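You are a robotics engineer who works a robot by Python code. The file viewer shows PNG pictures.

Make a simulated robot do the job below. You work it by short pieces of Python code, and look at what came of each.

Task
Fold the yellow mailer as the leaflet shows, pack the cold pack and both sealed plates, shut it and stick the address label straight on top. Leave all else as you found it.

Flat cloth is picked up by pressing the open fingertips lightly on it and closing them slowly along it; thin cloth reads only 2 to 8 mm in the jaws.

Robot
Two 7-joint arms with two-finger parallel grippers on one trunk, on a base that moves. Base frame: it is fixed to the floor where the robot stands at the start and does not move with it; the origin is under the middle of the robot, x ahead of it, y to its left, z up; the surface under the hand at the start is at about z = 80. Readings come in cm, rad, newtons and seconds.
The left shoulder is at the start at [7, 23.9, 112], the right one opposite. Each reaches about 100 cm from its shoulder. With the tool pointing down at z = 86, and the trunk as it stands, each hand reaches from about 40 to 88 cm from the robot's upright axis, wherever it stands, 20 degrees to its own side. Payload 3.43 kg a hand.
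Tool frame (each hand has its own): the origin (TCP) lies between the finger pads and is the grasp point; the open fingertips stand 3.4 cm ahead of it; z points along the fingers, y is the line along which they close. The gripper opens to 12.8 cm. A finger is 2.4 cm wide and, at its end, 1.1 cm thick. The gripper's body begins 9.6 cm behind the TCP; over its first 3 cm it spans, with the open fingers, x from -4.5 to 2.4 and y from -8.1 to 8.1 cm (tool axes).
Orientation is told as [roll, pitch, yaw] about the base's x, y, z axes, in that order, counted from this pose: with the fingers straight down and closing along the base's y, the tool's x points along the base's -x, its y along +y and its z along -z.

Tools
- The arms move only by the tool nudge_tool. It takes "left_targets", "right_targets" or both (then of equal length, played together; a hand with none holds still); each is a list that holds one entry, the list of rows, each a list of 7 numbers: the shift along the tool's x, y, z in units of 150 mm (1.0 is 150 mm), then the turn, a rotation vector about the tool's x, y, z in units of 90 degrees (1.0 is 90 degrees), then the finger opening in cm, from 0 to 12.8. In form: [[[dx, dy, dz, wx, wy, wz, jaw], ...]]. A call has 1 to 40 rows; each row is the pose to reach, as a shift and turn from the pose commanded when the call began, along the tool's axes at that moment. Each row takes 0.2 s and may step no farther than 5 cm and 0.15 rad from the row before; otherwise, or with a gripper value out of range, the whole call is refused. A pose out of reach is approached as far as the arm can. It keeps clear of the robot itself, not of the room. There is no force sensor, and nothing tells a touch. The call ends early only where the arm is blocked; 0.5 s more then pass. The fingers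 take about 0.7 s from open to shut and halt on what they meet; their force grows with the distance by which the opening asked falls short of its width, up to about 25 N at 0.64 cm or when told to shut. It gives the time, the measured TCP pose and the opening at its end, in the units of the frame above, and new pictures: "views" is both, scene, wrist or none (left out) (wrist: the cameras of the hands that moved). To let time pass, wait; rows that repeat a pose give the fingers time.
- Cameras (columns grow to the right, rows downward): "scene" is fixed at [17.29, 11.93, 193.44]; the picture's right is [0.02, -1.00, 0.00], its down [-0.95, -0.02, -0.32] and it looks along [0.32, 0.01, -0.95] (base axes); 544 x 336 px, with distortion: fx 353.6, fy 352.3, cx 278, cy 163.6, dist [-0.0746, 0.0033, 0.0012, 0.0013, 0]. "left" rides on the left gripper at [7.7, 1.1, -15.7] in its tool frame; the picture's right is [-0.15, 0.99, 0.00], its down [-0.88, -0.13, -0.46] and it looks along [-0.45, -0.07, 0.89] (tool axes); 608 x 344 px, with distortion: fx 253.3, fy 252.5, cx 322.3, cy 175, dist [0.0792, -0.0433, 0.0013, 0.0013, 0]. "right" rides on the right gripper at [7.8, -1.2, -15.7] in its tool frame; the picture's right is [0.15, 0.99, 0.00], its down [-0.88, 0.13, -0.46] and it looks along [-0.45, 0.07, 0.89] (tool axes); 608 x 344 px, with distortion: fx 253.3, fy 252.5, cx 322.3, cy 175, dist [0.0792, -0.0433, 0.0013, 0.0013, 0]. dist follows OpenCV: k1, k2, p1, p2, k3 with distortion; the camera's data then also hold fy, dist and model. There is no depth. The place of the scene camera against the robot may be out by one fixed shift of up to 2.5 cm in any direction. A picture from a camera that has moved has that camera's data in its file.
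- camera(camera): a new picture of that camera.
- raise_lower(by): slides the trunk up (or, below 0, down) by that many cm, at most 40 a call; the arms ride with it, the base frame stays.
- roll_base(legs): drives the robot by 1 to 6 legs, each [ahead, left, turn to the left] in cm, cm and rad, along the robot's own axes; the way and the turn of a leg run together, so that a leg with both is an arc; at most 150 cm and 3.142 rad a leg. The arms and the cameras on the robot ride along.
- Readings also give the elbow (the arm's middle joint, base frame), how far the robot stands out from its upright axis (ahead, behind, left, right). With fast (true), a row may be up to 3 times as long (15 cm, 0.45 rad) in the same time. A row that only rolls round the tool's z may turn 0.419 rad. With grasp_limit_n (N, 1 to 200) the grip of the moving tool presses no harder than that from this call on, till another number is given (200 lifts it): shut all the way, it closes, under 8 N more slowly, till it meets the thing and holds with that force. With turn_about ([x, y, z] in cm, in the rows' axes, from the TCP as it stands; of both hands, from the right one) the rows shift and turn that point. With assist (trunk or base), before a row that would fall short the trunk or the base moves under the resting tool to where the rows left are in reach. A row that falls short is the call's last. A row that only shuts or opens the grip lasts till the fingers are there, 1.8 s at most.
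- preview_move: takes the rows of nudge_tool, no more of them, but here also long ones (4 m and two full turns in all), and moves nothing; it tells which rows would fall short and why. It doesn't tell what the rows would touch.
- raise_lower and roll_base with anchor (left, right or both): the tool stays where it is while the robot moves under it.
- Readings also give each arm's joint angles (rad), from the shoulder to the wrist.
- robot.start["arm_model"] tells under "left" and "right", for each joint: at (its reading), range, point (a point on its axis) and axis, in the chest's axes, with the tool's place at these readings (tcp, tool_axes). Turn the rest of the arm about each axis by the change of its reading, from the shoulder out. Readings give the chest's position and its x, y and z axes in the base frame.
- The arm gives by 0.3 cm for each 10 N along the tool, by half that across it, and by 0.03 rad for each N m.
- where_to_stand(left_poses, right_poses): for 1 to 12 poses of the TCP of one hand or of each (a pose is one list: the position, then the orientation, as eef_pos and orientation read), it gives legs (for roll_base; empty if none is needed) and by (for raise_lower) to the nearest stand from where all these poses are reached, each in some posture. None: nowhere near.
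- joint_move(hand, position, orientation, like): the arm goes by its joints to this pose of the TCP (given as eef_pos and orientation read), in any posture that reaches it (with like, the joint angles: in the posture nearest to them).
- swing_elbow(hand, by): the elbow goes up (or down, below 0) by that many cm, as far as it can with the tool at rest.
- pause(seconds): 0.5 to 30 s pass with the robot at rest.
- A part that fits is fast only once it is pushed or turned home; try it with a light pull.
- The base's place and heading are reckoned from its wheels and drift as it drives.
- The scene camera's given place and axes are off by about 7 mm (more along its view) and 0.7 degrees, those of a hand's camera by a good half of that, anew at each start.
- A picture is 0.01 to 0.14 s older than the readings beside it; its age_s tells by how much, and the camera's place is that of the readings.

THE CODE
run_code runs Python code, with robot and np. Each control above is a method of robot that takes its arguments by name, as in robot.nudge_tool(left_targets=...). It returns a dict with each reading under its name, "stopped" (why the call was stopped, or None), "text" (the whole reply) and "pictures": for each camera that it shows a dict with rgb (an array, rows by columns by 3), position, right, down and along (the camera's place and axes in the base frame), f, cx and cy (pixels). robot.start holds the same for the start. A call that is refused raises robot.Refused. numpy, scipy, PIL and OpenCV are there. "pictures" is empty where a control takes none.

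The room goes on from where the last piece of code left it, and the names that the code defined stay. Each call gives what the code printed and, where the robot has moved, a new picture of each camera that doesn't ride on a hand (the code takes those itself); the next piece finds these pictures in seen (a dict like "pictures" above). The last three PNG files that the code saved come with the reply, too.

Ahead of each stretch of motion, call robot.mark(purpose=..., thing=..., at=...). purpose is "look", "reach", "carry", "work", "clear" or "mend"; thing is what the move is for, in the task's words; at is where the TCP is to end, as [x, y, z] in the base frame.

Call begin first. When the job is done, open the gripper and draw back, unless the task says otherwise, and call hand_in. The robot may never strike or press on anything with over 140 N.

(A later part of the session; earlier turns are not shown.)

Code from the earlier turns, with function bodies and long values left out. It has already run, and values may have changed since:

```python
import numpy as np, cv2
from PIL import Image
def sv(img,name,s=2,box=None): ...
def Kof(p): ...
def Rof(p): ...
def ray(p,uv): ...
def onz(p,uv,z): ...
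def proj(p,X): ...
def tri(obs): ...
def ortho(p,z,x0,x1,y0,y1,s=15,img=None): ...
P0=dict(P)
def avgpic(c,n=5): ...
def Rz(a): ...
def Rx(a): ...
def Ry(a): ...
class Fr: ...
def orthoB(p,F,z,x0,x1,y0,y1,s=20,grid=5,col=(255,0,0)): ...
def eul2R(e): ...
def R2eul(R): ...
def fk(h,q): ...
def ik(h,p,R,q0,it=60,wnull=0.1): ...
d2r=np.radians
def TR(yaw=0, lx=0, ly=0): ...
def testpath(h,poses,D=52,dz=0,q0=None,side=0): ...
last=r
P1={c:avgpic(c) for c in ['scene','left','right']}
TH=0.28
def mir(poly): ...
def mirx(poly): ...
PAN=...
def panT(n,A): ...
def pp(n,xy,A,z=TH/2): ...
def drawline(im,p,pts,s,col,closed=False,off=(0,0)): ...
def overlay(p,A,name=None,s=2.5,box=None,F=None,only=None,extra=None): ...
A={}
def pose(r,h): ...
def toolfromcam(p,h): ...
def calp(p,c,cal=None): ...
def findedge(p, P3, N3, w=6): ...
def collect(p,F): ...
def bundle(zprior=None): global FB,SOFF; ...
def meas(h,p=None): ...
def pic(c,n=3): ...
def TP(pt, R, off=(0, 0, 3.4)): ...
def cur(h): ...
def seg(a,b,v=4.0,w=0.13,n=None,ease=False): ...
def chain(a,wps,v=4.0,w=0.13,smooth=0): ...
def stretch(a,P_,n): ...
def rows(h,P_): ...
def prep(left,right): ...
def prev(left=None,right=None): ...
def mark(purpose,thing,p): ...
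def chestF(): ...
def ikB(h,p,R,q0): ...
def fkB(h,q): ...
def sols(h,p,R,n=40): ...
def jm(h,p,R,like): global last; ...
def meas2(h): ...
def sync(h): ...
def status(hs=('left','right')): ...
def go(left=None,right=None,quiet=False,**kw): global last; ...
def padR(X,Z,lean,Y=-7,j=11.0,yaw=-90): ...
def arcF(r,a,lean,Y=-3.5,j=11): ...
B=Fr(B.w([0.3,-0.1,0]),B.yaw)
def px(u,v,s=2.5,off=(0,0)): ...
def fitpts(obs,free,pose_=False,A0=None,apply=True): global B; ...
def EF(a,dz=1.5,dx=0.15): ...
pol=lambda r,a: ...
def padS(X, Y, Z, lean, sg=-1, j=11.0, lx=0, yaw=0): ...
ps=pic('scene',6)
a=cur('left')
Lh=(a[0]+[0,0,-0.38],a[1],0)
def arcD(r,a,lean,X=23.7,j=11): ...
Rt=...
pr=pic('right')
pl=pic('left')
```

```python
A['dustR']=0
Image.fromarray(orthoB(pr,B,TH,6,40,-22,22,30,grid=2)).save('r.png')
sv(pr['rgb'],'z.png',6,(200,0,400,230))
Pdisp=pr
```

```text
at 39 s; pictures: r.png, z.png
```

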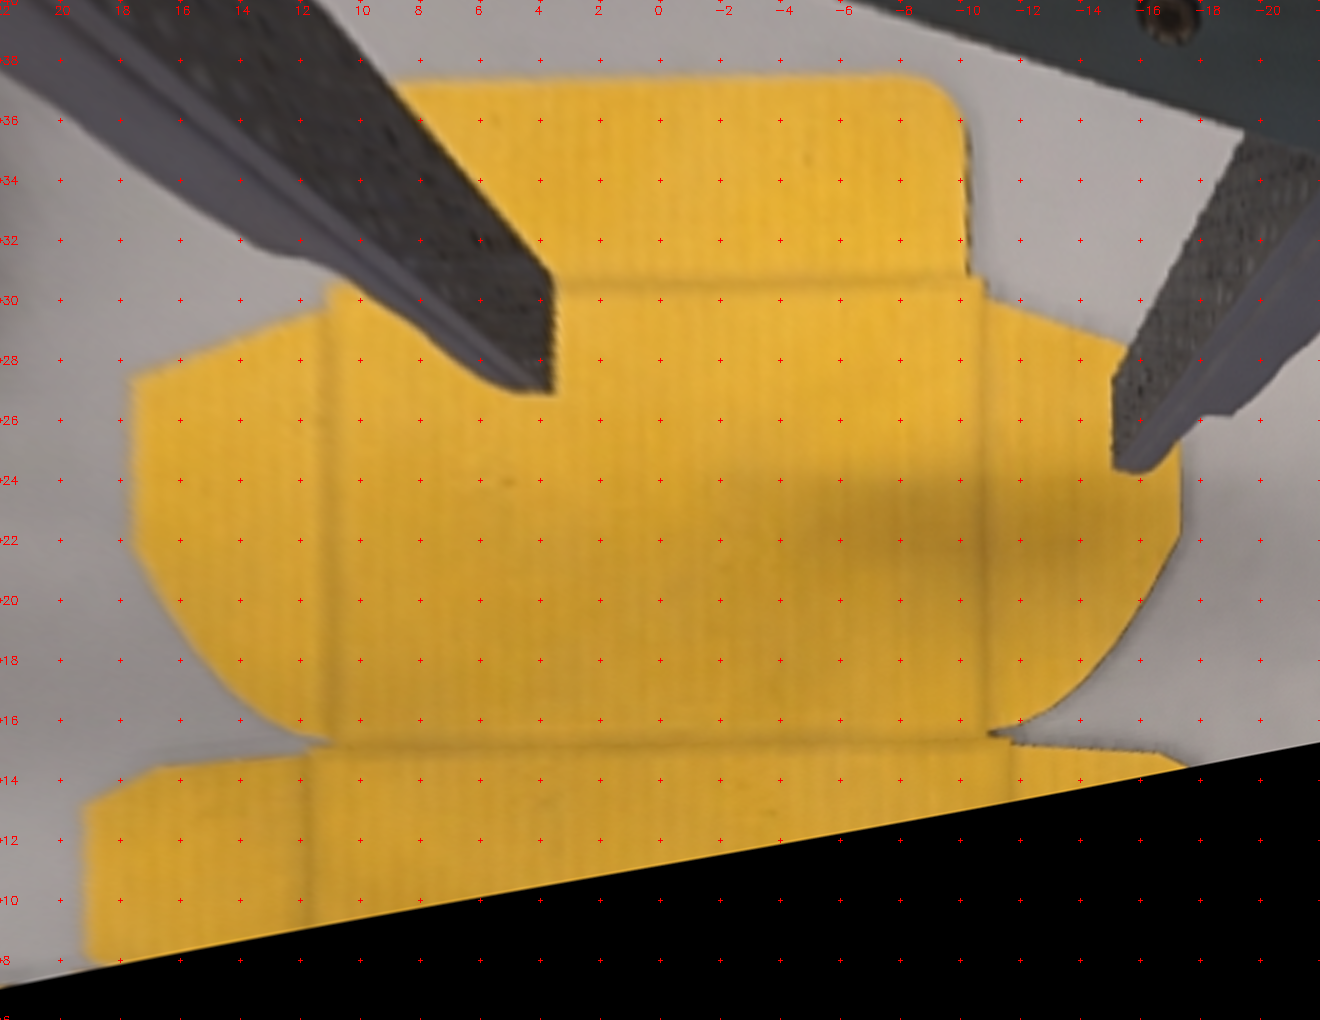

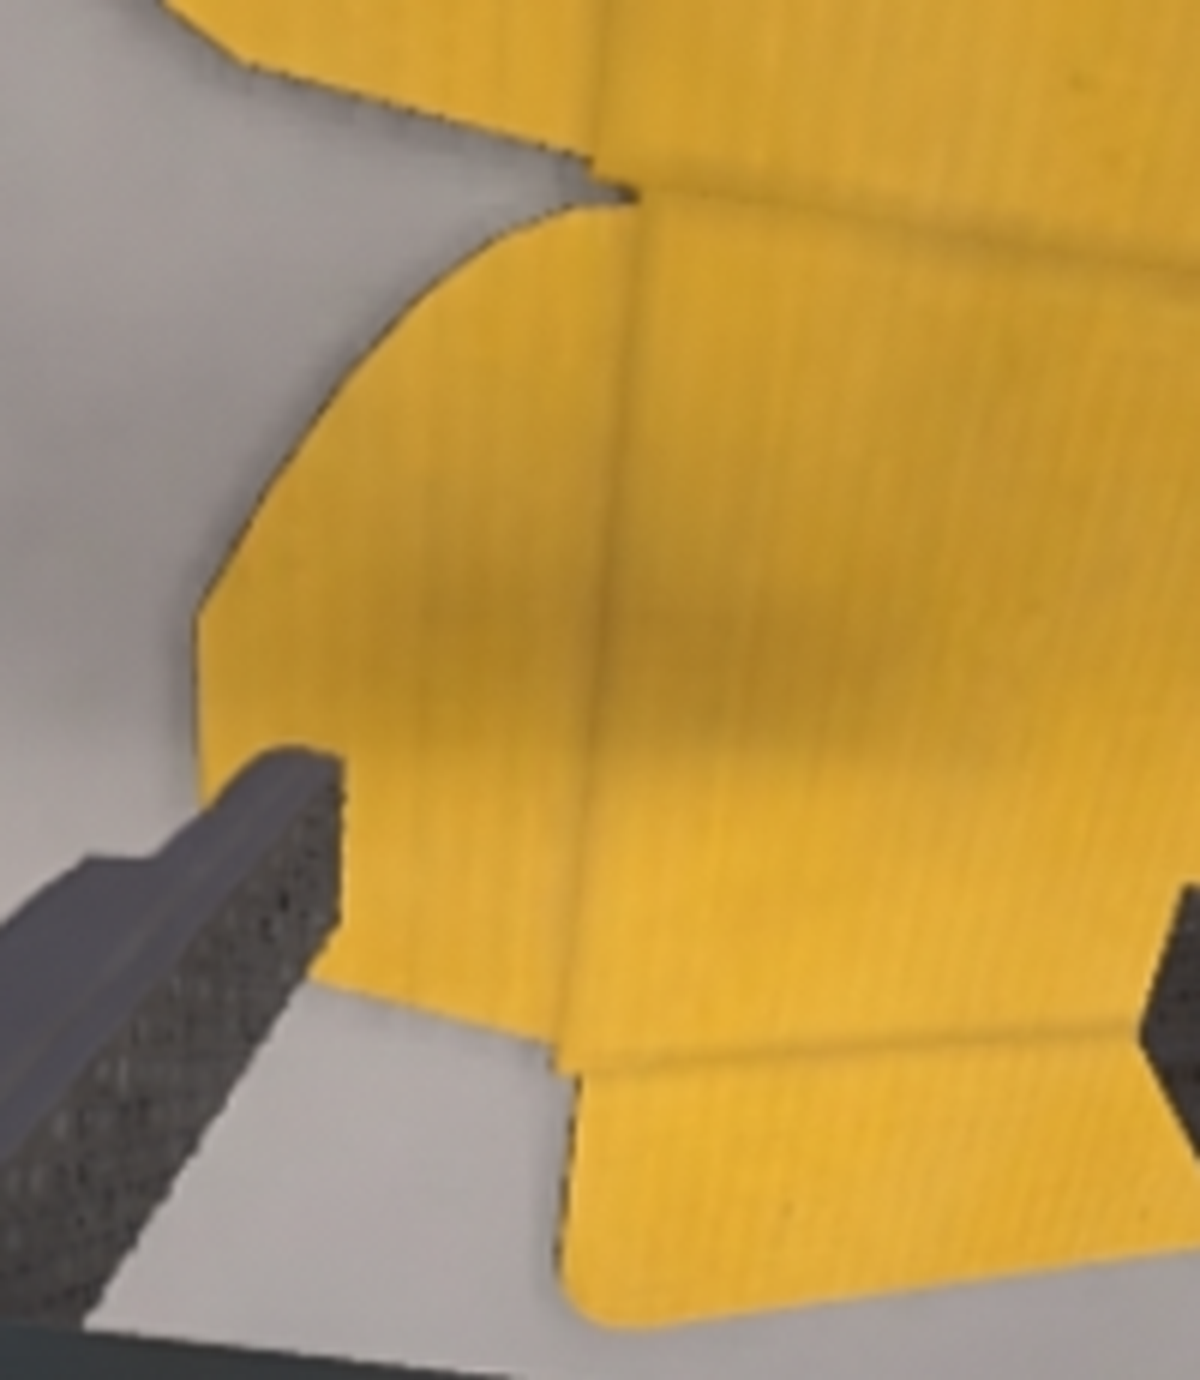

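```python
B=Fr(B.w([0.02,-0.03,0]),B.yaw+d2r(0.5))
from scipy.optimize import fsolve
def Mc(t,w,k=115/23.4,s0=0):  # N cm, t in rad
    ty=d2r(8); s=max(s0,0.655*(t-ty)); return k*w*(t-s)
def chainsim(Ls,ws,ms,ratio,t1s,k=115/23.4):
    out=[];v=np.r_[np.zeros(len(Ls)-1)+0.01,0.5]
    for t1 in t1s:
        def f(v,full=False):
            th=np.r_[d2r(t1),v[:-1]]; c=np.cumsum(th); J=np.r_[[[0,0]],np.cumsum(np.c_[np.cos(c),np.sin(c)]*np.array(Ls)[:,None],0)]
            E=J[-1]; u=E/np.linalg.norm(E); F=v[-1]*(np.array([-u[1],u[0]])-u/ratio); r=[]
            for i in range(len(Ls)):
                d=E-J[i]; g=sum(ms[j]*(0.5*(J[j][0]+J[j+1][0])-J[i][0]) for j in range(i,len(Ls)))
                r.append(d[0]*F[1]-d[1]*F[0]-g-Mc(th[i],ws[i],k))
            if full:
                fa=np.degrees(np.arctan2(-F[1],-F[0]))
                return np.degrees(th),np.linalg.norm(E),np.degrees(np.arctan2(E[1],E[0])),v[-1],np.degrees(c[-1])-fa,fa
            return r
        v=fsolve(f,v); out.append(f(v,True)); o=out[-1]
        print(np.round(o[0],1),'r %.2f psi %.1f Ft %.1f need-cone %.0f force-dir %.0f'%o[1:])
    return out
for ratio in (0.4,0.6):
    print(ratio); chainsim([7.46,15.28,7.03],[23.4,22,21],[0.13,0.23,0.07],ratio,[2,5,8,12,16,20,30,40,50])
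def padB(X,Z,lean,Y=-2.5,j=12.6,ly=0):
    R=TR(-90,lean,ly); return (TP((X,Y,Z),R,(0,j/2,3.4)),R,j)
Rt=chain(cur('right'),[padB(38.3,3,3),padB(38.1,-0.2,3)],v=4,w=0.14); prev(right=Rt)
```

```text
0.4
[2.  2.4 1.2] r 29.76 psi 4.1 Ft 0.3 need-cone 23 force-dir -18
[5.  5.1 2.2] r 29.74 psi 9.3 Ft 0.5 need-cone 25 force-dir -12
[8.  7.9 3.3] r 29.69 psi 14.7 Ft 0.7 need-cone 26 force-dir -7
[12.  12.9  3.9] r 29.59 psi 22.6 Ft 0.8 need-cone 28 force-dir 1
[16.  18.8  4.7] r 29.41 psi 31.2 Ft 0.9 need-cone 30 force-dir 9
[20.  25.5  5.5] r 29.12 psi 40.5 Ft 1.0 need-cone 32 force-dir 19
[30.  47.3  9.1] r 27.63 psi 68.2 Ft 1.2 need-cone 40 force-dir 46
code32:19: RuntimeWarning: The iteration is not making good progress, as measured by the 
 improvement from the last ten iterations.
  v=fsolve(f,v); out.append(f(v,True)); o=out[-1]
[ 40.  119.7  57.2] r 15.41 psi 157.5 Ft 2.4 need-cone 81 force-dir 136
[ 50.  116.2  49.8] r 16.58 psi 161.6 Ft 2.3 need-cone 76 force-dir 140
0.6
[2.  2.3 1.2] r 29.76 psi 4.0 Ft 0.3 need-cone 32 force-dir -27
[5.  4.9 2.1] r 29.74 psi 9.2 Ft 0.5 need-cone 34 force-dir -22
[8.  7.6 3.1] r 29.70 psi 14.4 Ft 0.7 need-cone 35 force-dir -17
[12.  11.   3.6] r 29.64 psi 21.1 Ft 0.8 need-cone 36 force-dir -10
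[16.  15.7  4.1] r 29.51 psi 28.7 Ft 0.9 need-cone 38 force-dir -2
[20.  20.7  4.7] r 29.34 psi 36.7 Ft 1.0 need-cone 40 force-dir 6
[30.  35.1  6.4] r 28.58 psi 58.1 Ft 1.2 need-cone 44 force-dir 27
[40.  54.2 10.5] r 26.99 psi 84.0 Ft 1.5 need-cone 52 force-dir 53
[50.  90.8 27. ] r 21.86 psi 129.6 Ft 2.0 need-cone 69 force-dir 99
13 rows; right hand would fall short: row 12, 13 (row 12: the arm is stretched; short by 0.6 cm and 0.052 rad; no clear posture reaches the last pose from here; it does with the base 10.0 cm ahead and 0.0 to the left; it does with the tool turned by [0.454, -0.262, -0.017] rad about the base axes; with assist the robot looks for a place from which the rows are in reach)
at 39 s; pictures: scene
```

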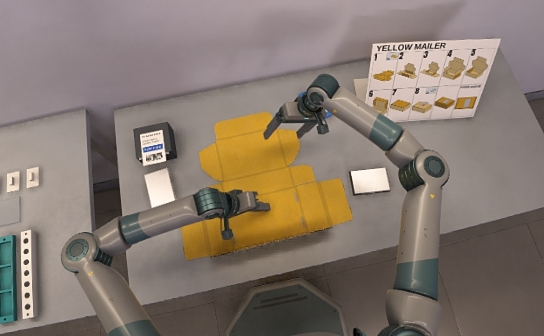

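```python
a=cur('left'); Rl=TR(0,0,33)
L=chain(a,[(a[0]+[0.5,0,2.2],a[1],0,1.5),(TP((22.5,0.5,2.4),Rl),Rl,0,4),(TP((24.2,0.8,0.05),Rl),Rl,0,0.9)],smooth=1)
Rt=chain(cur('right'),[padS(24.2,-18.3,2.2,6,j=9)+(1.3,),padS(24.2,-17.95,0.4,3.3,j=9)+(0.7,),padS(24.2,-17.85,-0.22,3.3,j=9)+(0.35,)])
prev(L,Rt)
mark('mend','lid flap of the yellow mailer',Rt[-1][0])
go(L,stretch(cur('right'),Rt,len(L)))
Rt=[padS(24.2,y,z,3.3,j=9) for y,z in ((-17.55,-0.24),(-17.25,-0.22),(-17.0,-0.2))]
mark('work','lift the lid flap of the yellow mailer',Rt[-1][0])
go(right=Rt)
pr=pic('right');pl=pic('left')
overlay(pr,A,'r.png',5,(170,40,450,230)); overlay(pl,A,'l.png',2.5)
```

```text
11 rows; every row is in reach
left tcp [23.99  2.69  3.58] cam-cmd [-0.21  0.04  0.68] eef-cmd [-0.07 -0.06  0.69] rot [-0.008 -0.004 -0.001] jaw 0.03 q [ 1.38  0.44 -1.44  1.3   1.78 -1.13  0.79]
right tcp [ 24.28 -13.46   3.72] cam-cmd [0.08 0.09 0.29] eef-cmd [0.18 0.11 0.24] rot [-0.005 -0.007 -0.001] jaw 9.02 q [ 1.49  0.4  -1.54  1.25 -1.61  1.5  -2.33]
left tcp [24.13  2.69  3.49] cam-cmd [-0.07  0.04  0.59] eef-cmd [-0.15  0.01  0.71] rot [-0.002 -0.003 -0.002] jaw 0.03 q [ 1.38  0.44 -1.44  1.29  1.78 -1.13  0.79]
right tcp [ 24.2  -13.08   3.65] cam-cmd [-0.   -0.38  0.19] eef-cmd [ 0.03 -0.3   0.2 ] rot [-0.016 -0.002 -0.001] jaw 9.18 q [ 1.49  0.38 -1.54  1.24 -1.62  1.51 -2.32]
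at 43 s; pictures: scene, r.png, l.png
```

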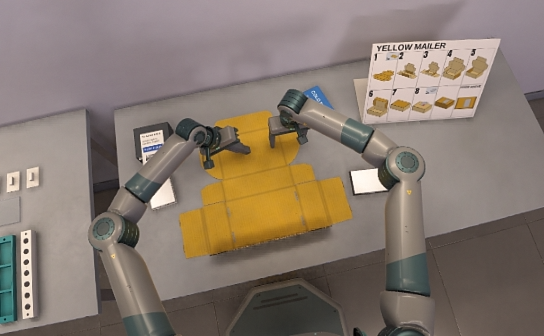

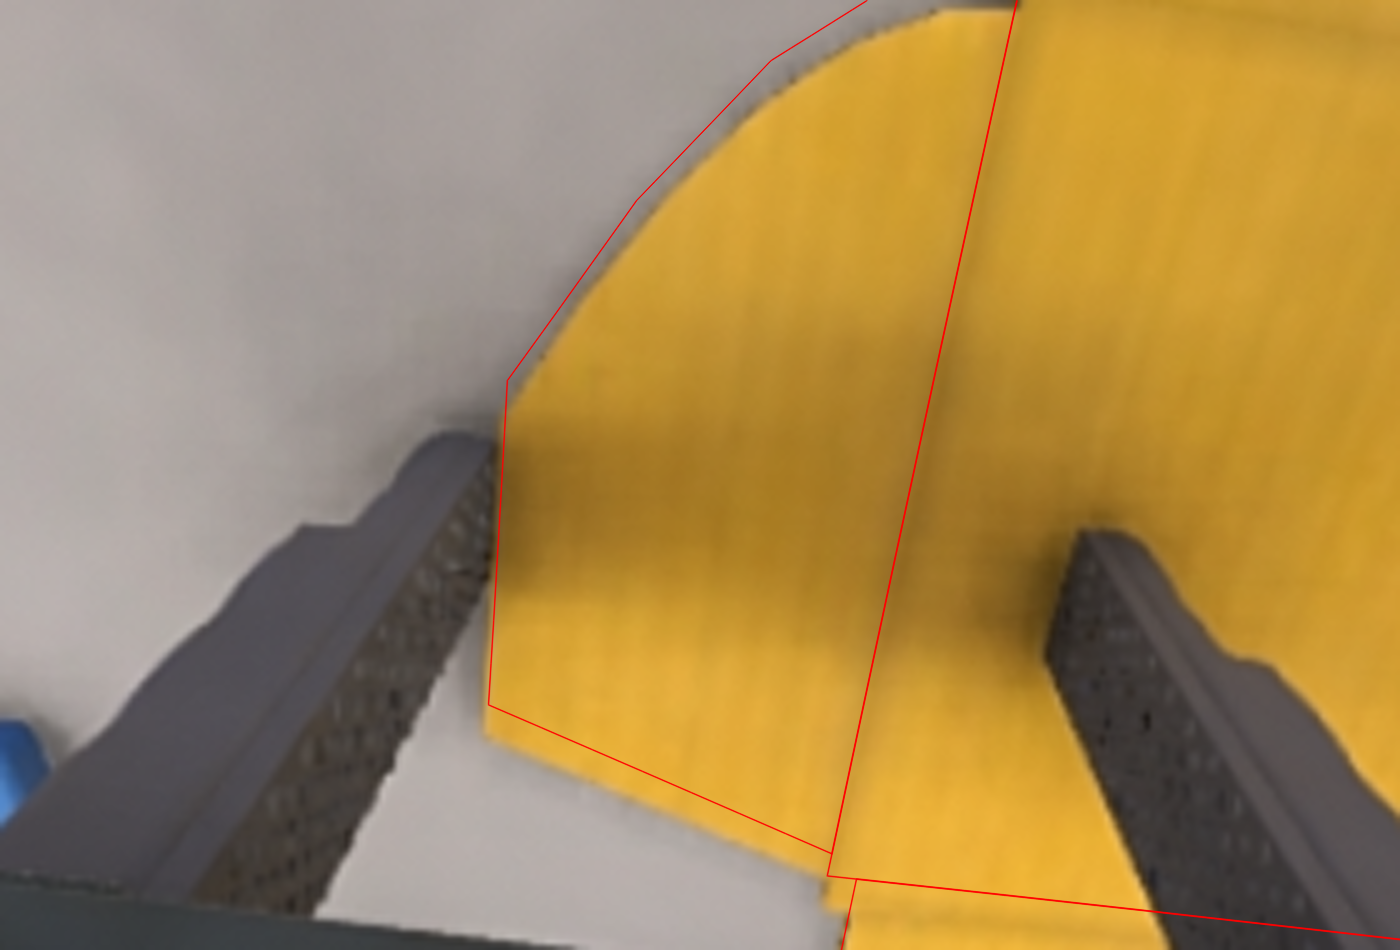

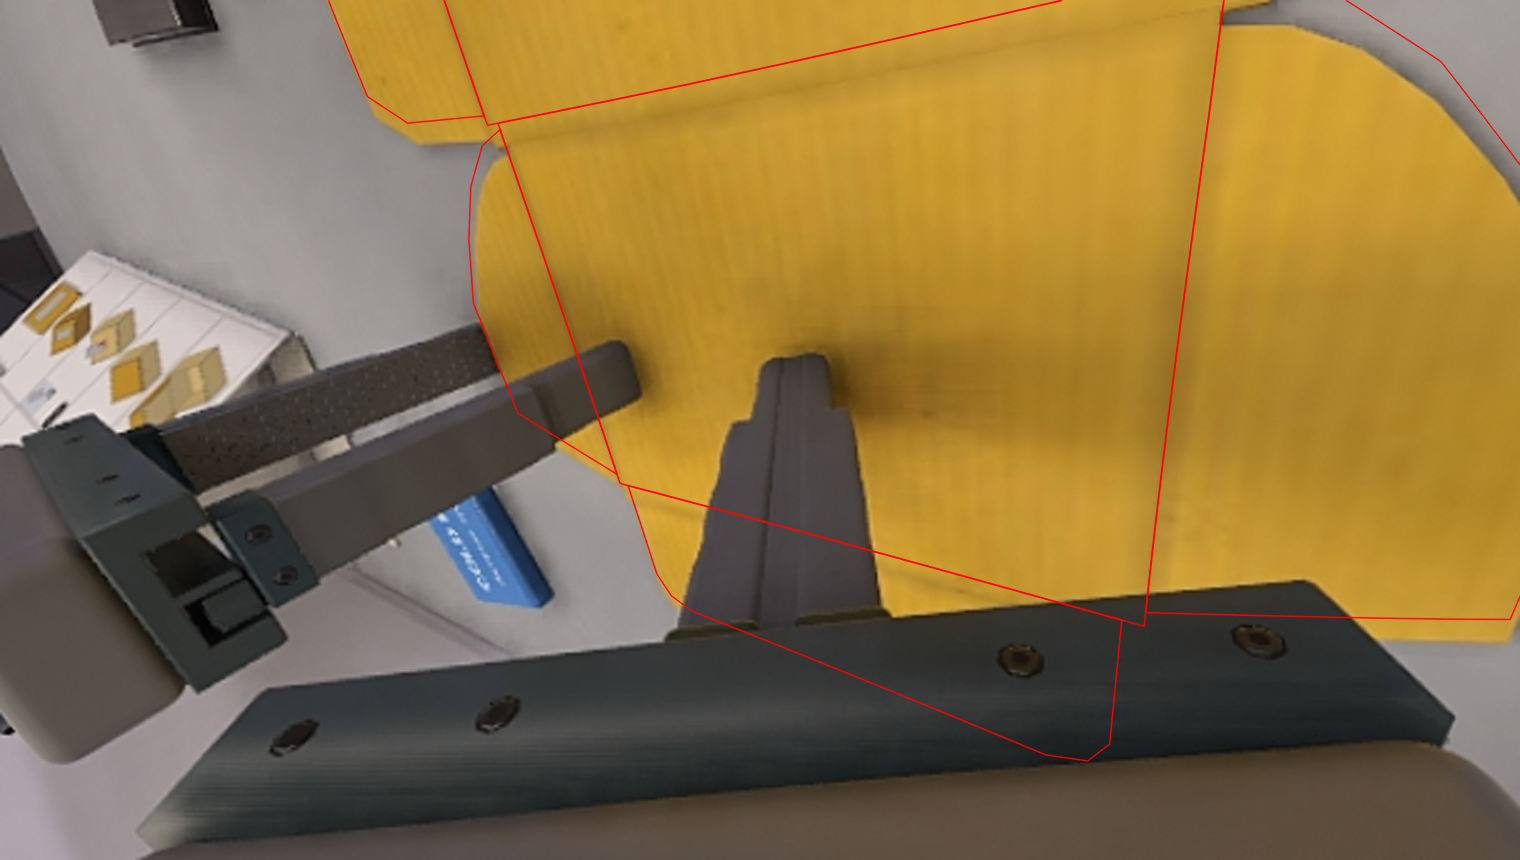

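```python
def arcD(r,a,lean,X=24.2,j=9): return padS(X,-11.0-r*np.cos(d2r(a)),0.12+r*np.sin(d2r(a)),lean,j=j)
Rt=[arcD(r_,a,l) for r_,a,l in ((5.98,-1,3.3),(5.97,3,4),(5.96,9,6),(5.95,16,8),(5.95,23,10),(5.95,30,11))]
go(right=Rt)
B=Fr(B.w([0.45,0,0]),B.yaw)
pr=pic('right');pl=pic('left'); A['dustR']=30
overlay(pr,A,'r.png',5,(170,40,450,230)); overlay(pl,A,'l.png',5,(100,40,380,230))
```

```text
left tcp [24.06  2.82  3.6 ] cam-cmd [-0.14  0.17  0.7 ] eef-cmd [-0.09  0.09  0.71] rot [-0.003 -0.004 -0.003] jaw 0.03 q [ 1.38  0.44 -1.44  1.3   1.78 -1.13  0.79]
right tcp [ 24.29 -12.3    7.48] cam-cmd [0.09 0.09 0.19] eef-cmd [ 0.2   0.12 -0.07] rot [-0.002 -0.005 -0.   ] jaw 9.04 q [ 1.5   0.44 -1.46  1.27 -1.53  1.49 -2.35]
at 45 s; pictures: scene, r.png, l.png
```

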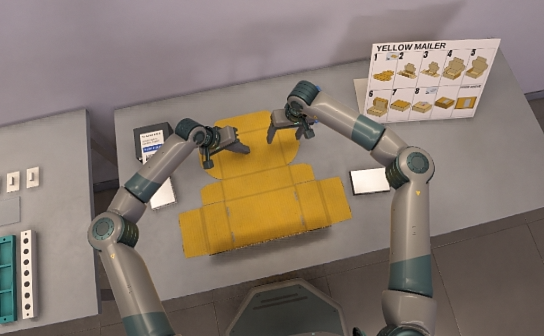

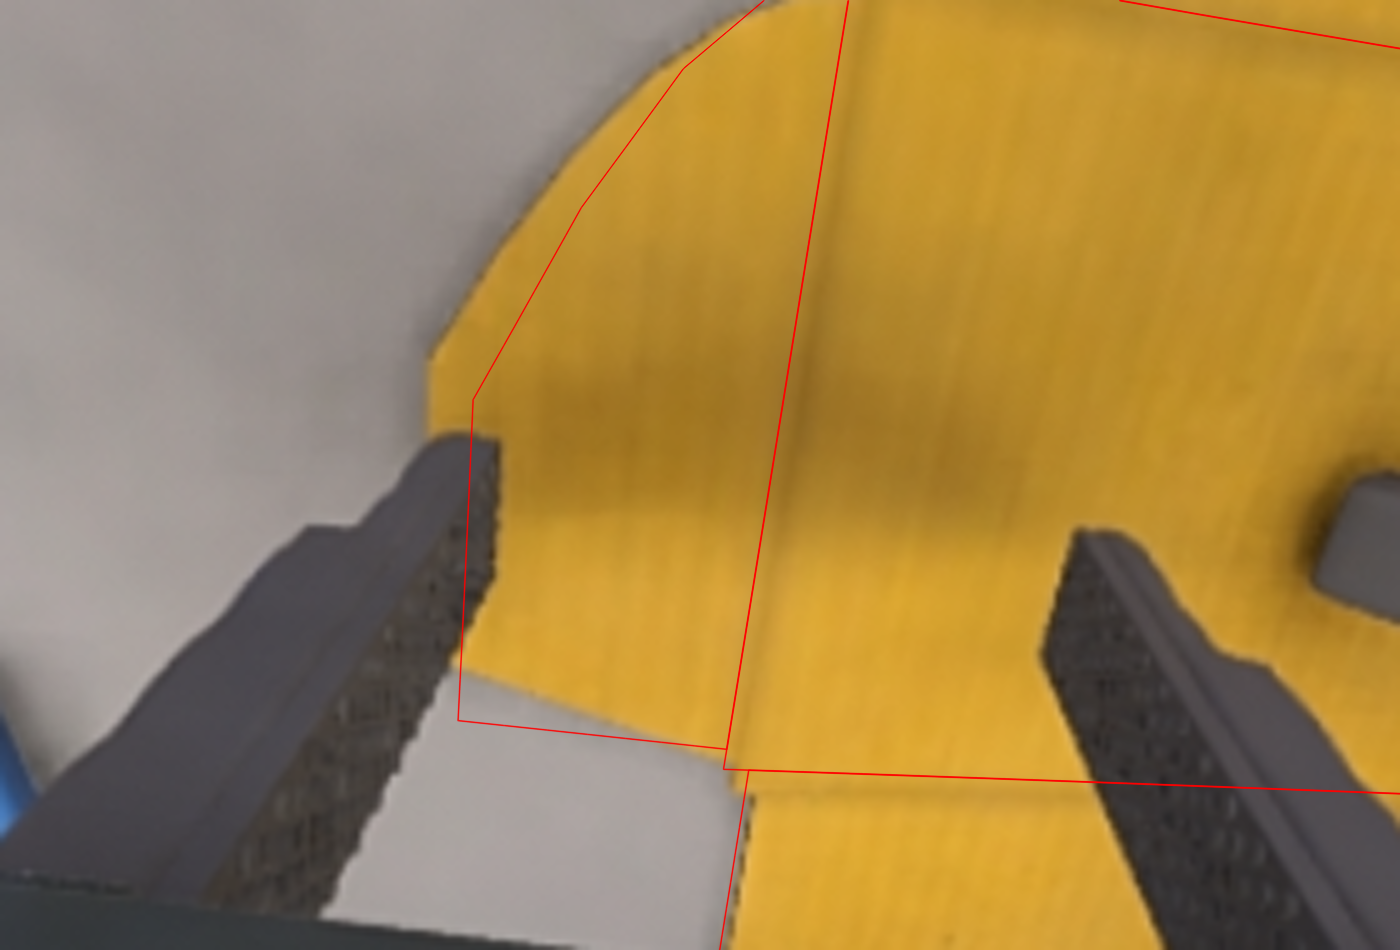

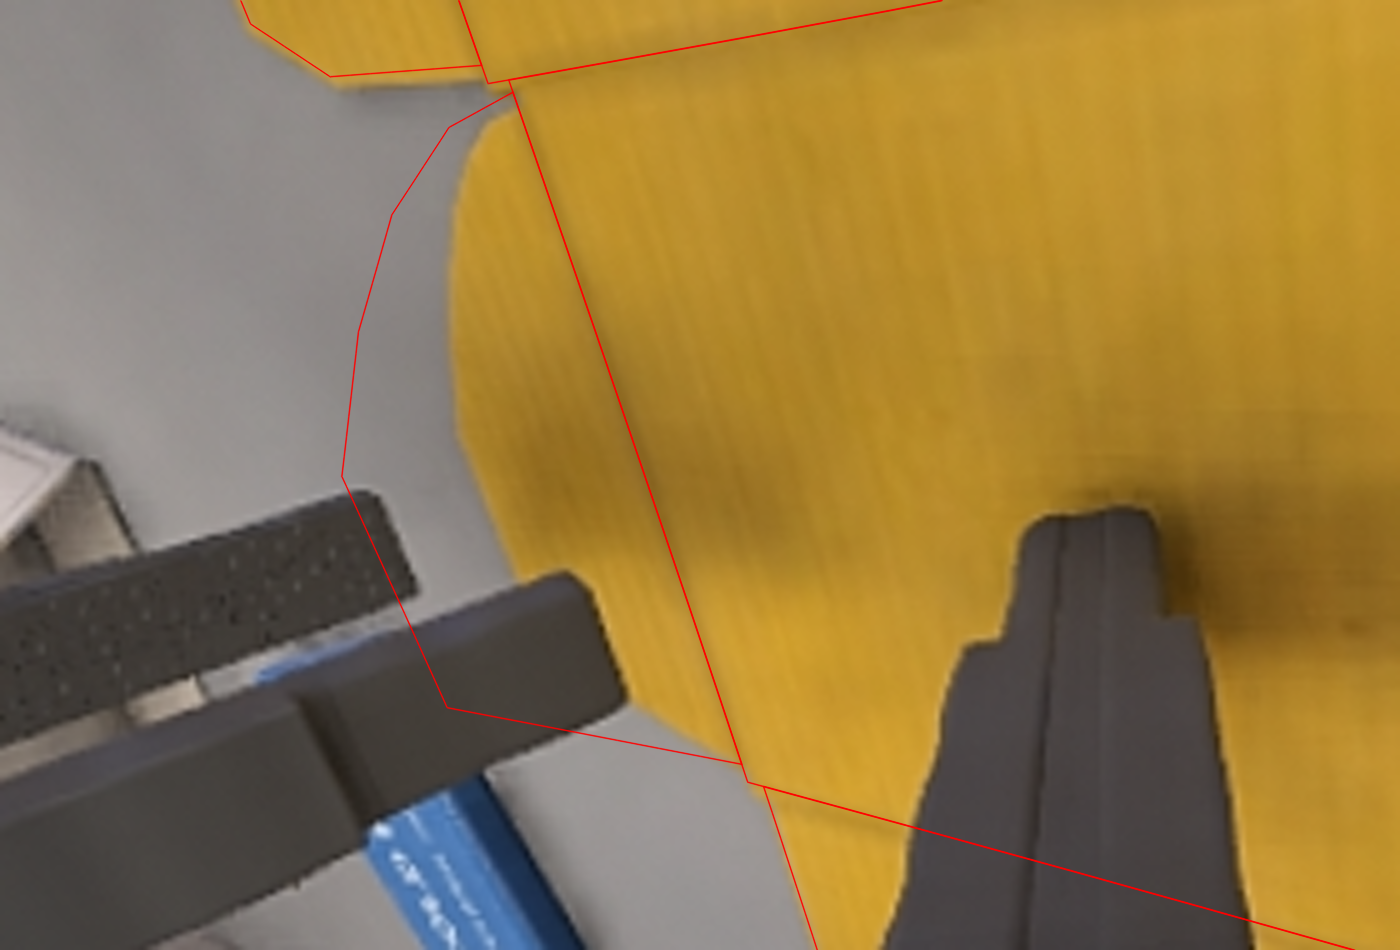

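```python
A['dustR']=0
o1=(170,40);o2=(100,40)
for nm,a_,b_ in (('dust corner',(430,360),(460,436)),('lid corner',(735,793),(748,797))):
    X,e=tri([(pr,px(*a_,5,o1)),(pl,px(*b_,5,o2))]); print(nm,np.round(B.b(X),2),e)
i1=orthoB(pl,B,TH,12,34,-21,-5,36,grid=2); i2=orthoB(pr,B,TH,12,34,-21,-5,36,grid=2)
Image.fromarray(np.hstack([i1,i2])).save('o.png')
sv(pl['rgb'],'z.png',10,(130,30,260,190))
```

```text
dust corner [ 22.29 -17.34   0.25] [0.06, 0.06]
lid corner [ 30.84 -10.78   0.45] [0.09, 0.09]
at 45 s; pictures: o.png, z.png
```

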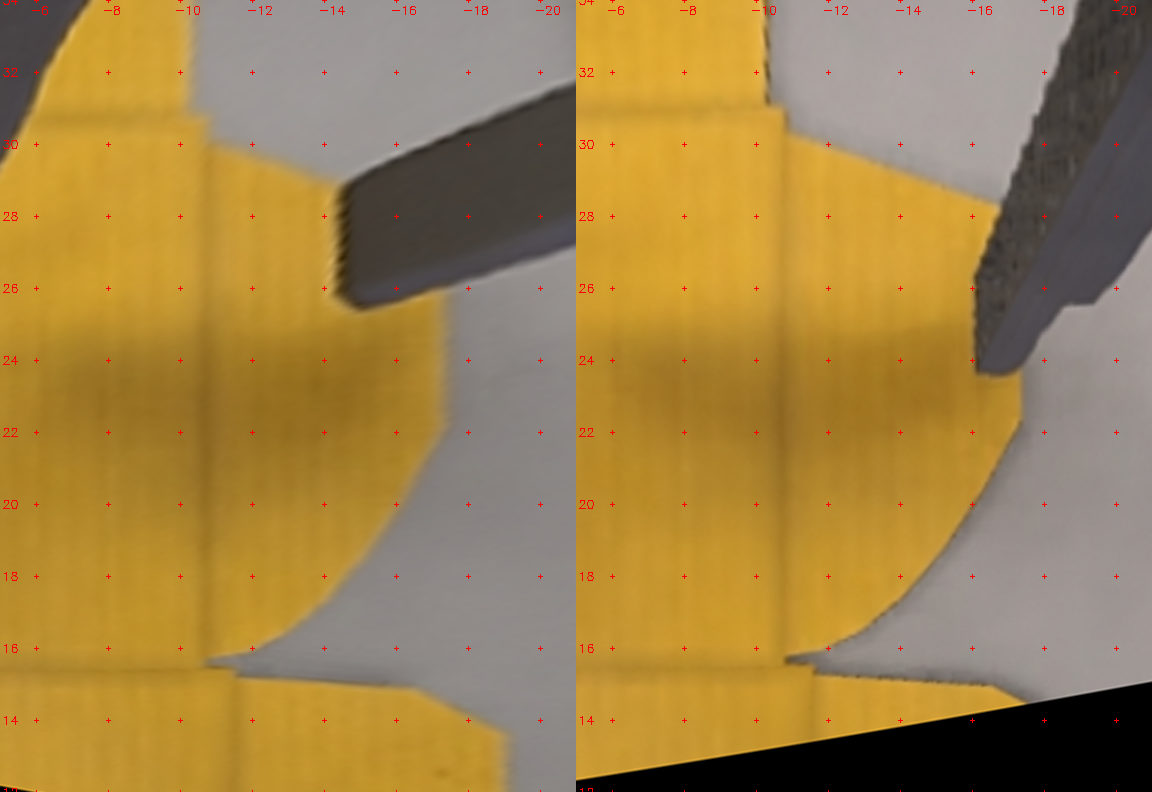

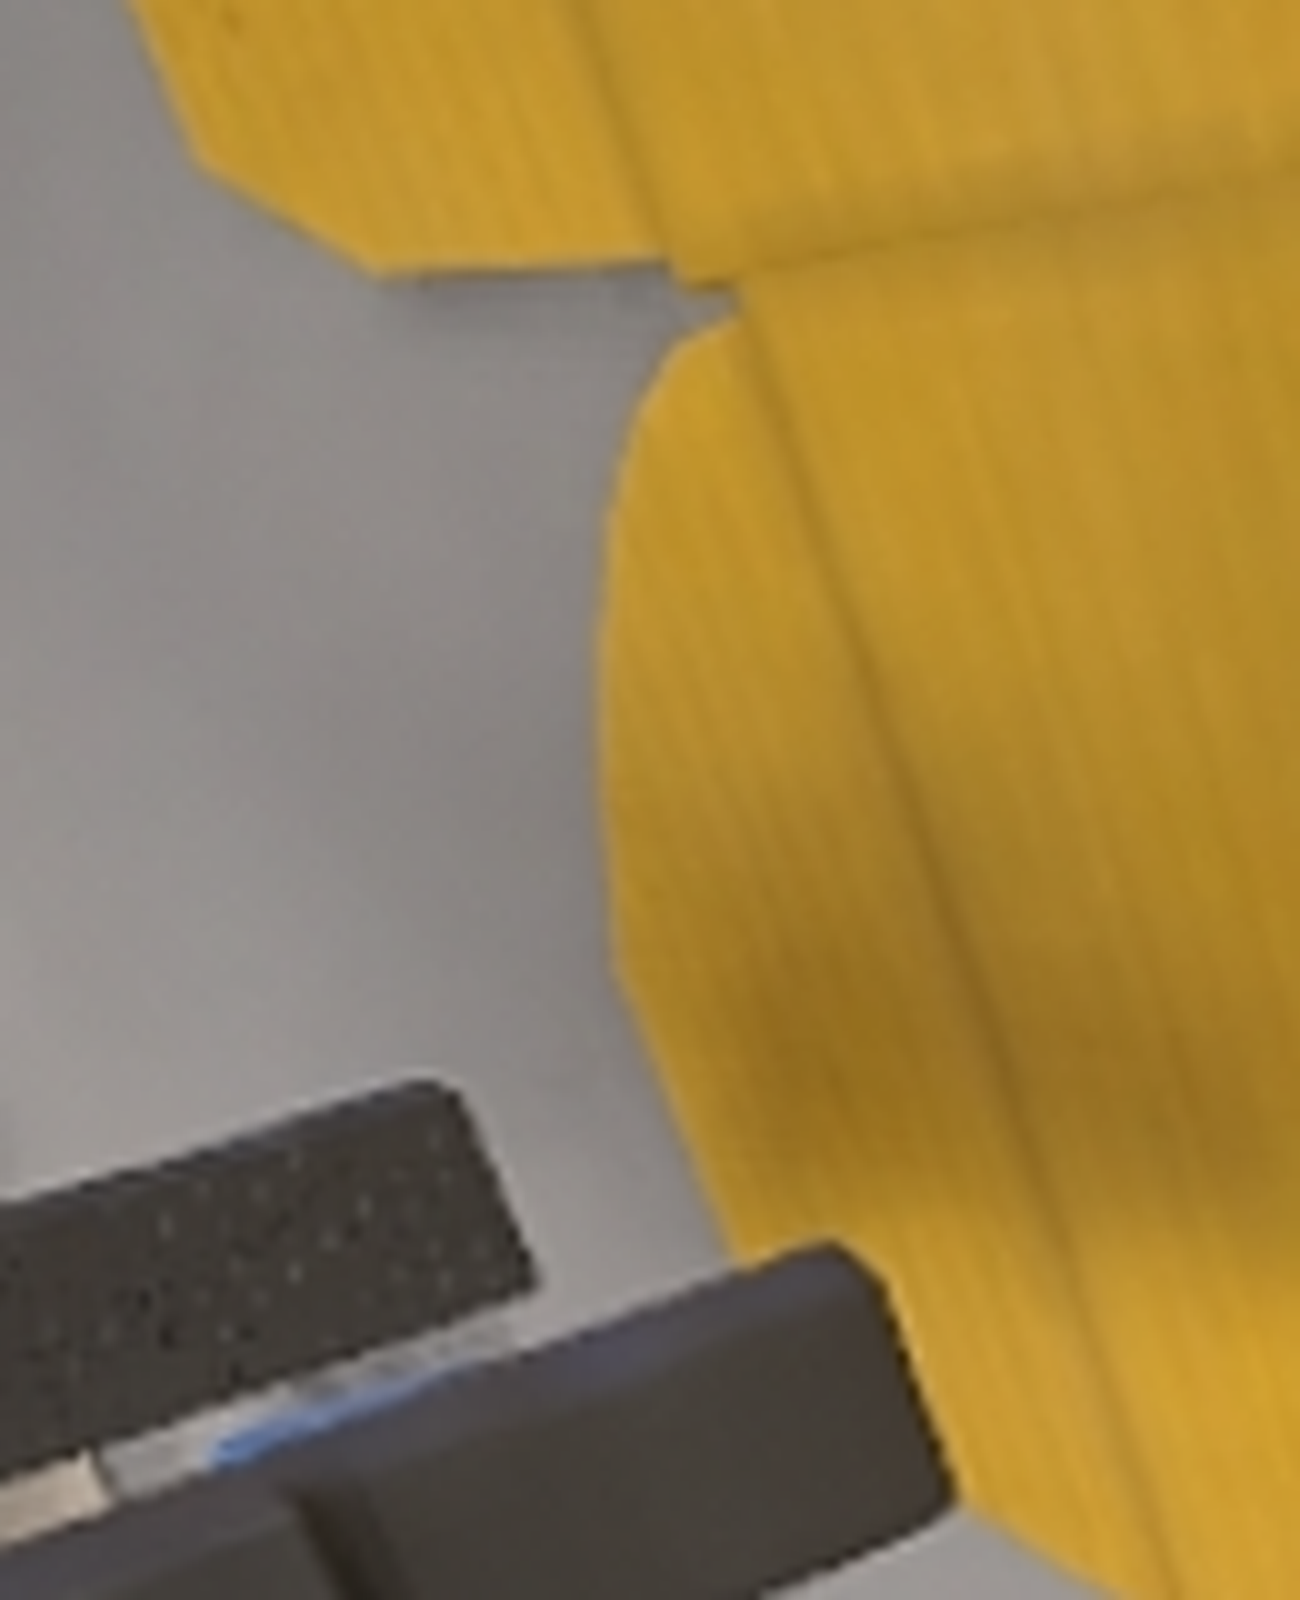

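```python
B=Fr(B.w([0.2,0.1,0]),B.yaw+d2r(0.3))
ps=pic('scene',6); overlay(ps,A,'s.png',5,(120,70,400,290))
ZT=B.o[2]
BL=onz(ps,(362.5,124),ZT);BR=onz(ps,(473.3,117),ZT)
e=(BR-BL)/np.linalg.norm(BR-BL)
def topc(uv,b):
    d=ray(ps,uv);o=ps['position']; return o+d*((b-o)@e)/(d@e)
TL=topc((372.3,43.3),BL);TR_=topc((500.8,38.6),BR)
LEAF=np.array([BL,BR,TR_,TL]); print('leaflet',np.round(B.b(LEAF),1).tolist())
s1=calp(P1['scene'],'scene'); s0=calp(P0['scene'],'scene')
Image.fromarray(orthoB(s1,B,0,-22,56,-60,50,13)).save('o.png')
print('robot in box frame',np.round(B.b(last['chest position']),1),np.degrees(B.yaw-last['robot x, y, heading'][2]))
```

```text
leaflet [[23.8, -41.5, 0.0], [17.0, -82.8, 0.0], [32.2, -85.3, 25.5], [39.6, -44.1, 24.8]]
robot in box frame [-48.1   2.3  31.4] 2.119935627817976
at 45 s; pictures: s.png, o.png
```

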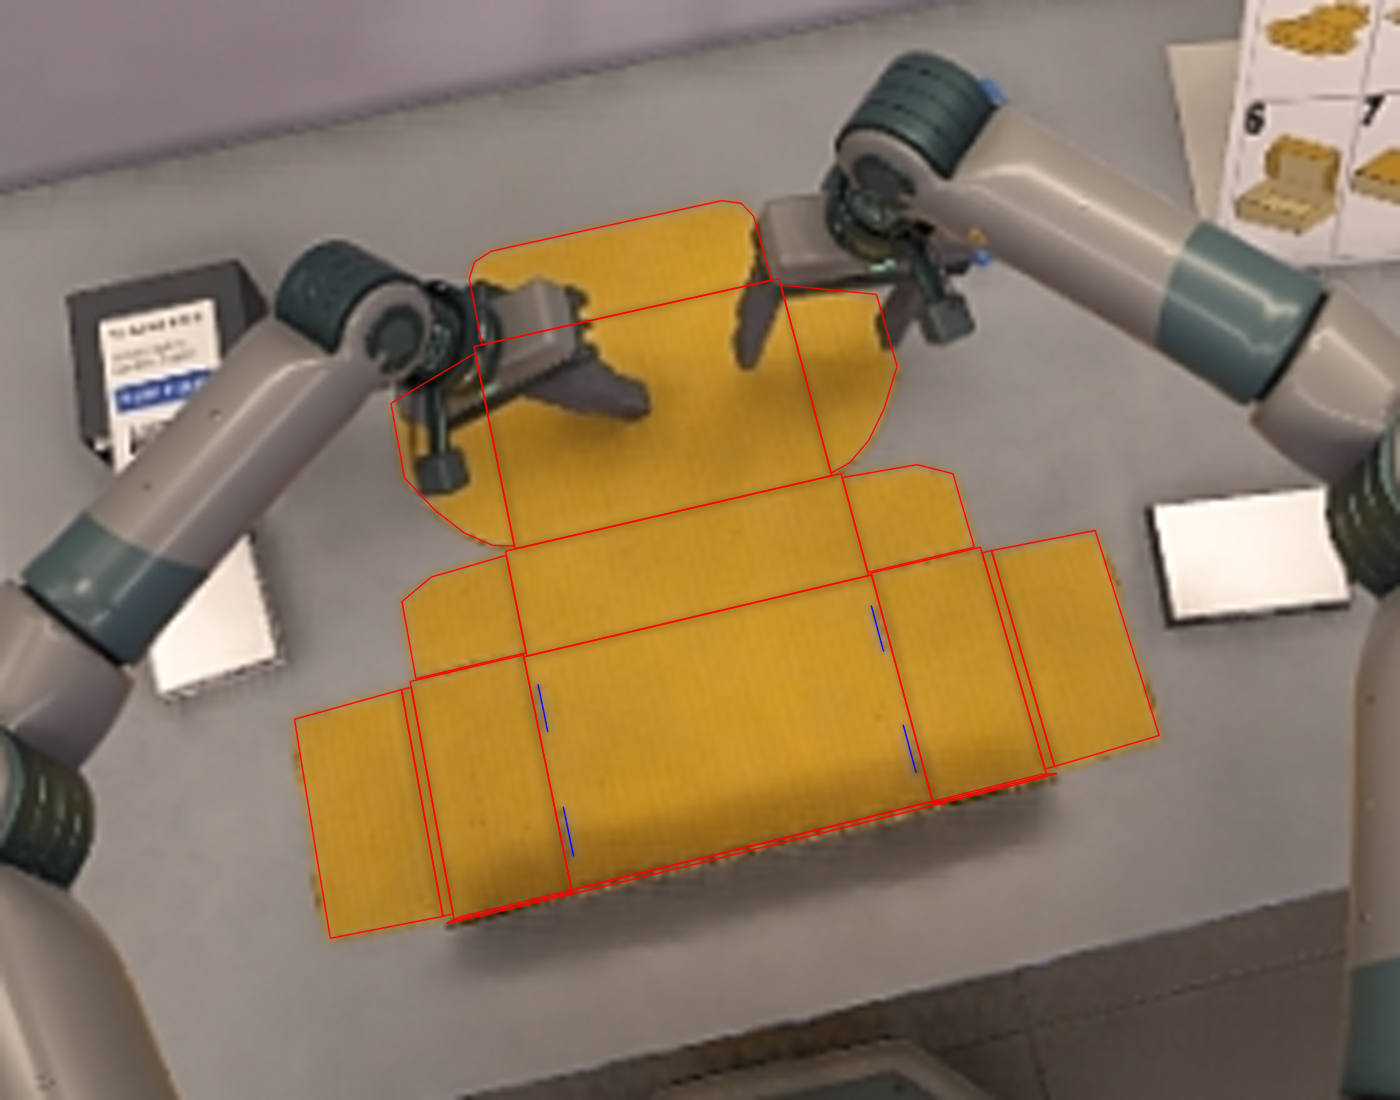

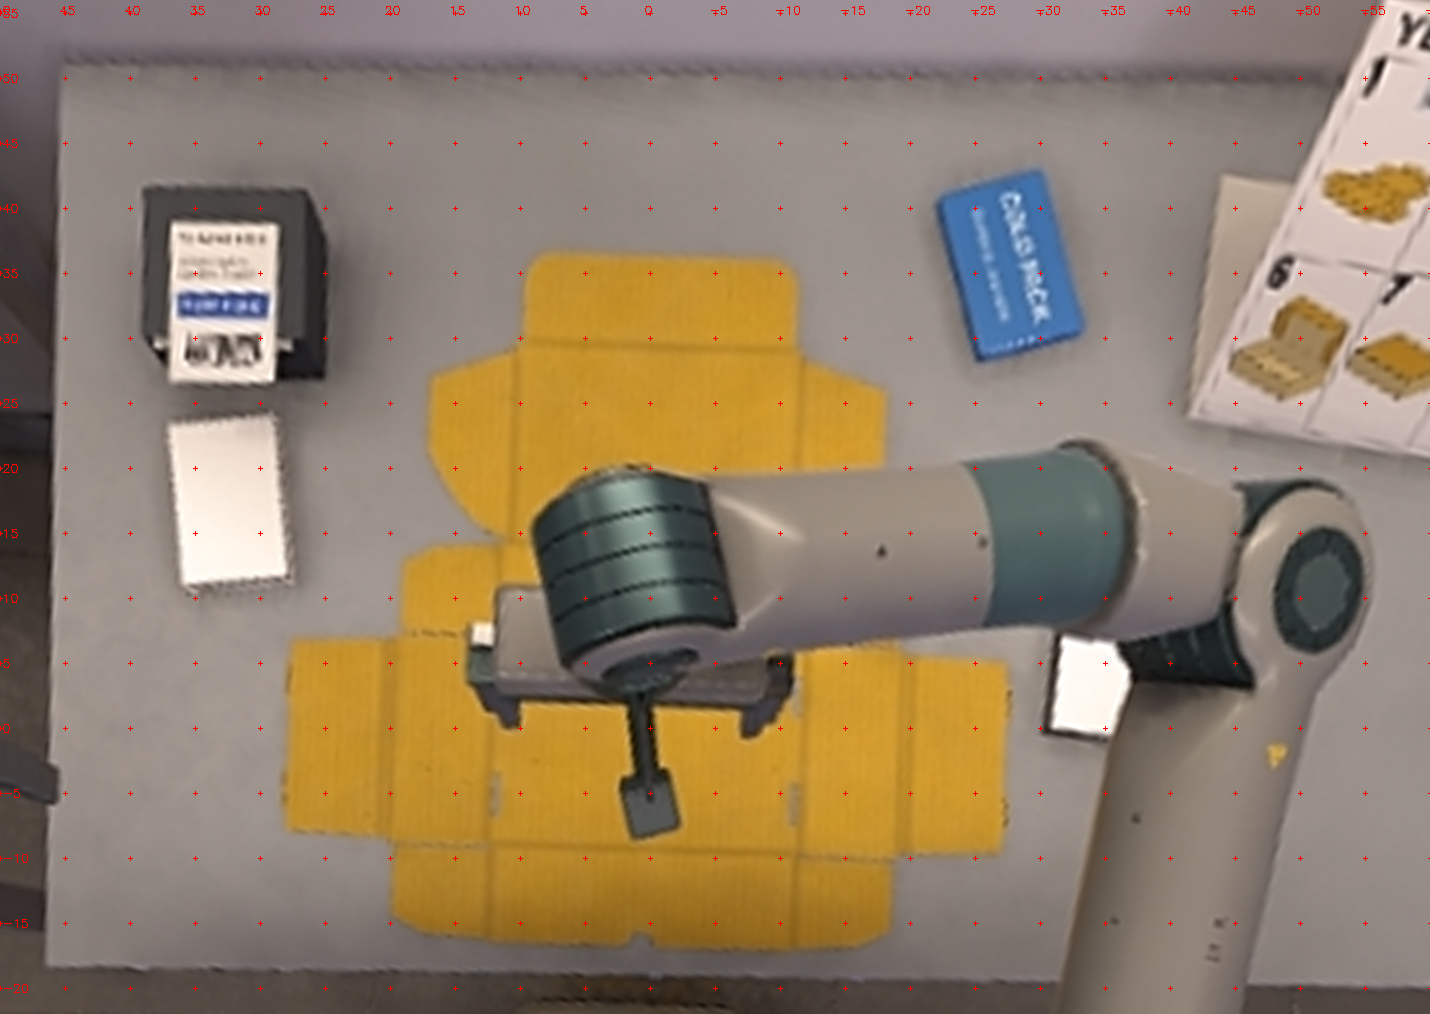

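```python
def boxpts(lo,hi,st=1.2):
    g=[np.linspace(l,h_,max(2,int(np.ceil((h_-l)/st))+1)) for l,h_ in zip(lo,hi)]
    X=np.stack(np.meshgrid(*g,indexing='ij'),-1).reshape(-1,3)
    return X[(np.isclose(X,lo)|np.isclose(X,hi)).any(1)]
def handparts(h,j):
    D={}
    for sg,nm in ((-1,'f-'),(1,'f+')):
        a=boxpts((-1.1,j/2,0.9),(1.1,j/2+1.05,3.4),0.55); b=boxpts((-1.2,j/2,-9.6),(1.2,j/2+1.7,0.9),0.9)
        D[nm]=np.r_[a,b]*[1,sg,1]
    D['body']=np.r_[boxpts((-4.5,-6.8,-16.5),(2.4,6.8,-9.6)),boxpts((-2,-max(6.8,j/2+1.7),-12.5),(2,max(6.8,j/2+1.7),-9.6))]
    t=np.linspace(0,2*np.pi,16,endpoint=False)
    D['wrist']=np.array([[r_*np.cos(a),r_*np.sin(a),z] for z,r_ in ((-17,4.3),(-19,4.5),(-21,5.5),(-23.6,6.3),(-26,5.5),(-28,4)) for a in t])
    cy=1.1 if h=='left' else -1.1
    D['cam']=np.r_[boxpts((6.0,cy-2,-19),(10.6,cy+2,-14.6)),boxpts((2.4,-0.8,-19.5),(6.5,0.8,-17))]
    return D
def dpoly(Pts,n,Aa):
    R,t=panT(n,Aa); q=(Pts-t)@R; poly=np.array(PAN[n][3]); xy=q[:,:2]
    a=poly;b=np.roll(poly,-1,0); ab=b-a
    tt=np.clip(((xy[:,None]-a)*ab).sum(2)/(ab*ab).sum(1),0,1); de=np.linalg.norm(xy[:,None]-a-tt[...,None]*ab,axis=2).min(1)
    ins=(((a[:,1]>xy[:,None,1])!=(b[:,1]>xy[:,None,1]))&(xy[:,None,0]<a[:,0]+(xy[:,None,1]-a[:,1])*ab[:,0]/(ab[:,1]+1e-12))).sum(1)%2==1
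    de[ins]=0
    return np.hypot(de,q[:,2]-TH/2)-TH/2
OBS={}
def addobs(n,c,yaw,half,R=None): OBS[n]=(B.w(c),B.R@(Rz(d2r(yaw)) if R is None else R),np.array(half))
addobs('plateL',(17.4,32,0.75),4,(6.4,4.3,0.75)); addobs('plateR',(3,-36.8,0.75),-96,(6.4,4.3,0.75))
addobs('cold',(35,-27.2,1.1),15,(6.6,4.3,1.1)); addobs('disp',(32.3,30.7,4.7),0,(5.6,5.8,4.7)); addobs('label',(29.5,30.7,9.5),0,(5.5,3.8,0.1))
Lb=B.b(LEAF); ex=(Lb[1]-Lb[0]);ey=Lb[3]-Lb[0]; hx,hy=np.linalg.norm(ex)/2,np.linalg.norm(ey)/2; ex/=2*hx;ey/=2*hy
addobs('leaf',Lb.mean(0),0,(hx,hy,0.3),np.c_[ex,ey,np.cross(ex,ey)])
def dobs(Pts,n):
    c,R,hf=OBS[n]; q=np.abs((B.w(Pts)-c)@R)-hf; return np.linalg.norm(np.maximum(q,0),axis=1)+np.minimum(q.max(1),0)
from scipy.spatial import cKDTree
def check(left=None,right=None,Af=None,thr=1.5,skip=(),arms=True,dz=0,start=None):
    D,n=prep(left,right); best={}
    for h in ('left','right'):
        if h not in D: D[h]=[(start or {}).get(h) or cur(h)]*n
    Q={h:np.array(last[h+'_joint angles']) for h in D}; c,Rc=chestF(); c=c+[0,0,dz]
    def upd(k,v,i):
        if v<best.get(k,(1e9,))[0]: best[k]=(v,i)
    qs={h:[] for h in D}
    for i in range(n):
        Aa=dict(A); 
        if Af: Aa.update(Af(i))
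        allp={}
        for h in D:
            p,R,j=D[h][i]; parts={k:v@R.T+p for k,v in handparts(h,j).items()}
            if arms:
                Q[h],e1,e2,pts=ik(h,Rc.T@(B.w(p)-c),Rc.T@B.R@R,Q[h],it=12 if i else 40); pts=B.b(pts@Rc.T+c); qs[h].append(Q[h])
                if e1>0.3 or e2>0.02: upd((h,'IK'),-e1-10*e2,i)
                fa=pts[3]+(pts[5]-pts[3])*np.linspace(0,0.9,10)[:,None]
                for o in OBS: upd((h,'arm',o),dobs(fa,o).min()-5.2,i)
                for pn in PAN: upd((h,'arm',pn),dpoly(fa,pn,Aa).min()-4.8,i)
                upd((h,'arm','table'),fa[:,2].min()-5.5,i)
            for k,Pts in parts.items():
                upd((h,k,'table'),Pts[:,2].min(),i)
                for o in OBS: upd((h,k,o),dobs(Pts,o).min(),i)
                for pn in PAN: upd((h,k,pn),dpoly(Pts,pn,Aa).min(),i)
            allp[h]=np.concatenate(list(parts.values()))
        upd(('hands',),cKDTree(allp['left']).query(allp['right'])[0].min(),i)
    print(n,'rows:','; '.join('%s %.1f@%d'%('/'.join(k),v,i) for k,(v,i) in best.items() if (v<thr or k==('hands',)) and not any(s in k for s in skip)))
    if arms:
        for h in D:
            q=np.array(qs[h]); print(h,'q end',np.round(q[-1],2),'min',np.round(q.min(0),2),'max',np.round(q.max(0),2))
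def AX(d,xhint):
    # tool rotation from the direction tip->body (d) and a hint for the camera side
    z=-np.array(d,float); z/=np.linalg.norm(z); x=np.array(xhint,float); x-=z*(x@z); x/=np.linalg.norm(x); return np.c_[x,np.cross(z,x),z]
A['front']=82.5
up=lambda a,dz:(a[0]+[0,0,dz],a[1],a[2])
Rp=TR(-90,-7); Pp=(np.array([-8.8,-3.5,7.4]),Rp,3.5)
Lp=chain(up(cur('left'),13),[(Pp[0]+[-0.8,0,7.5],Rp,3.5),Pp+(2,)],w=0.14,smooth=1)
Ri=AX((0.12,-0.9,0.41),(0,0,1)); 
Rpre=chain(up(cur('right'),13),[(TP((18.8,-19.5,5.5),Ri),Ri,0)],w=0.14)
check(Lp,Rpre,dz=13)
```

```text
17 rows: hands 7.4@0
left q end [ 1.47  0.12 -1.89  2.14  1.19 -1.41  0.55] min [ 1.36  0.12 -1.89  1.36  1.19 -1.44  0.55] max [ 1.58  0.44 -1.43  2.2   1.73 -1.17  0.74]
right q end [ 1.08  0.59 -1.3   0.76 -0.69  1.46 -1.85] min [ 1.08  0.44 -1.51  0.76 -1.41  1.46 -2.33] max [ 1.51  0.59 -1.3   1.2  -0.69  1.5  -1.85]
at 45 s; pictures: none, as the robot has not moved
```

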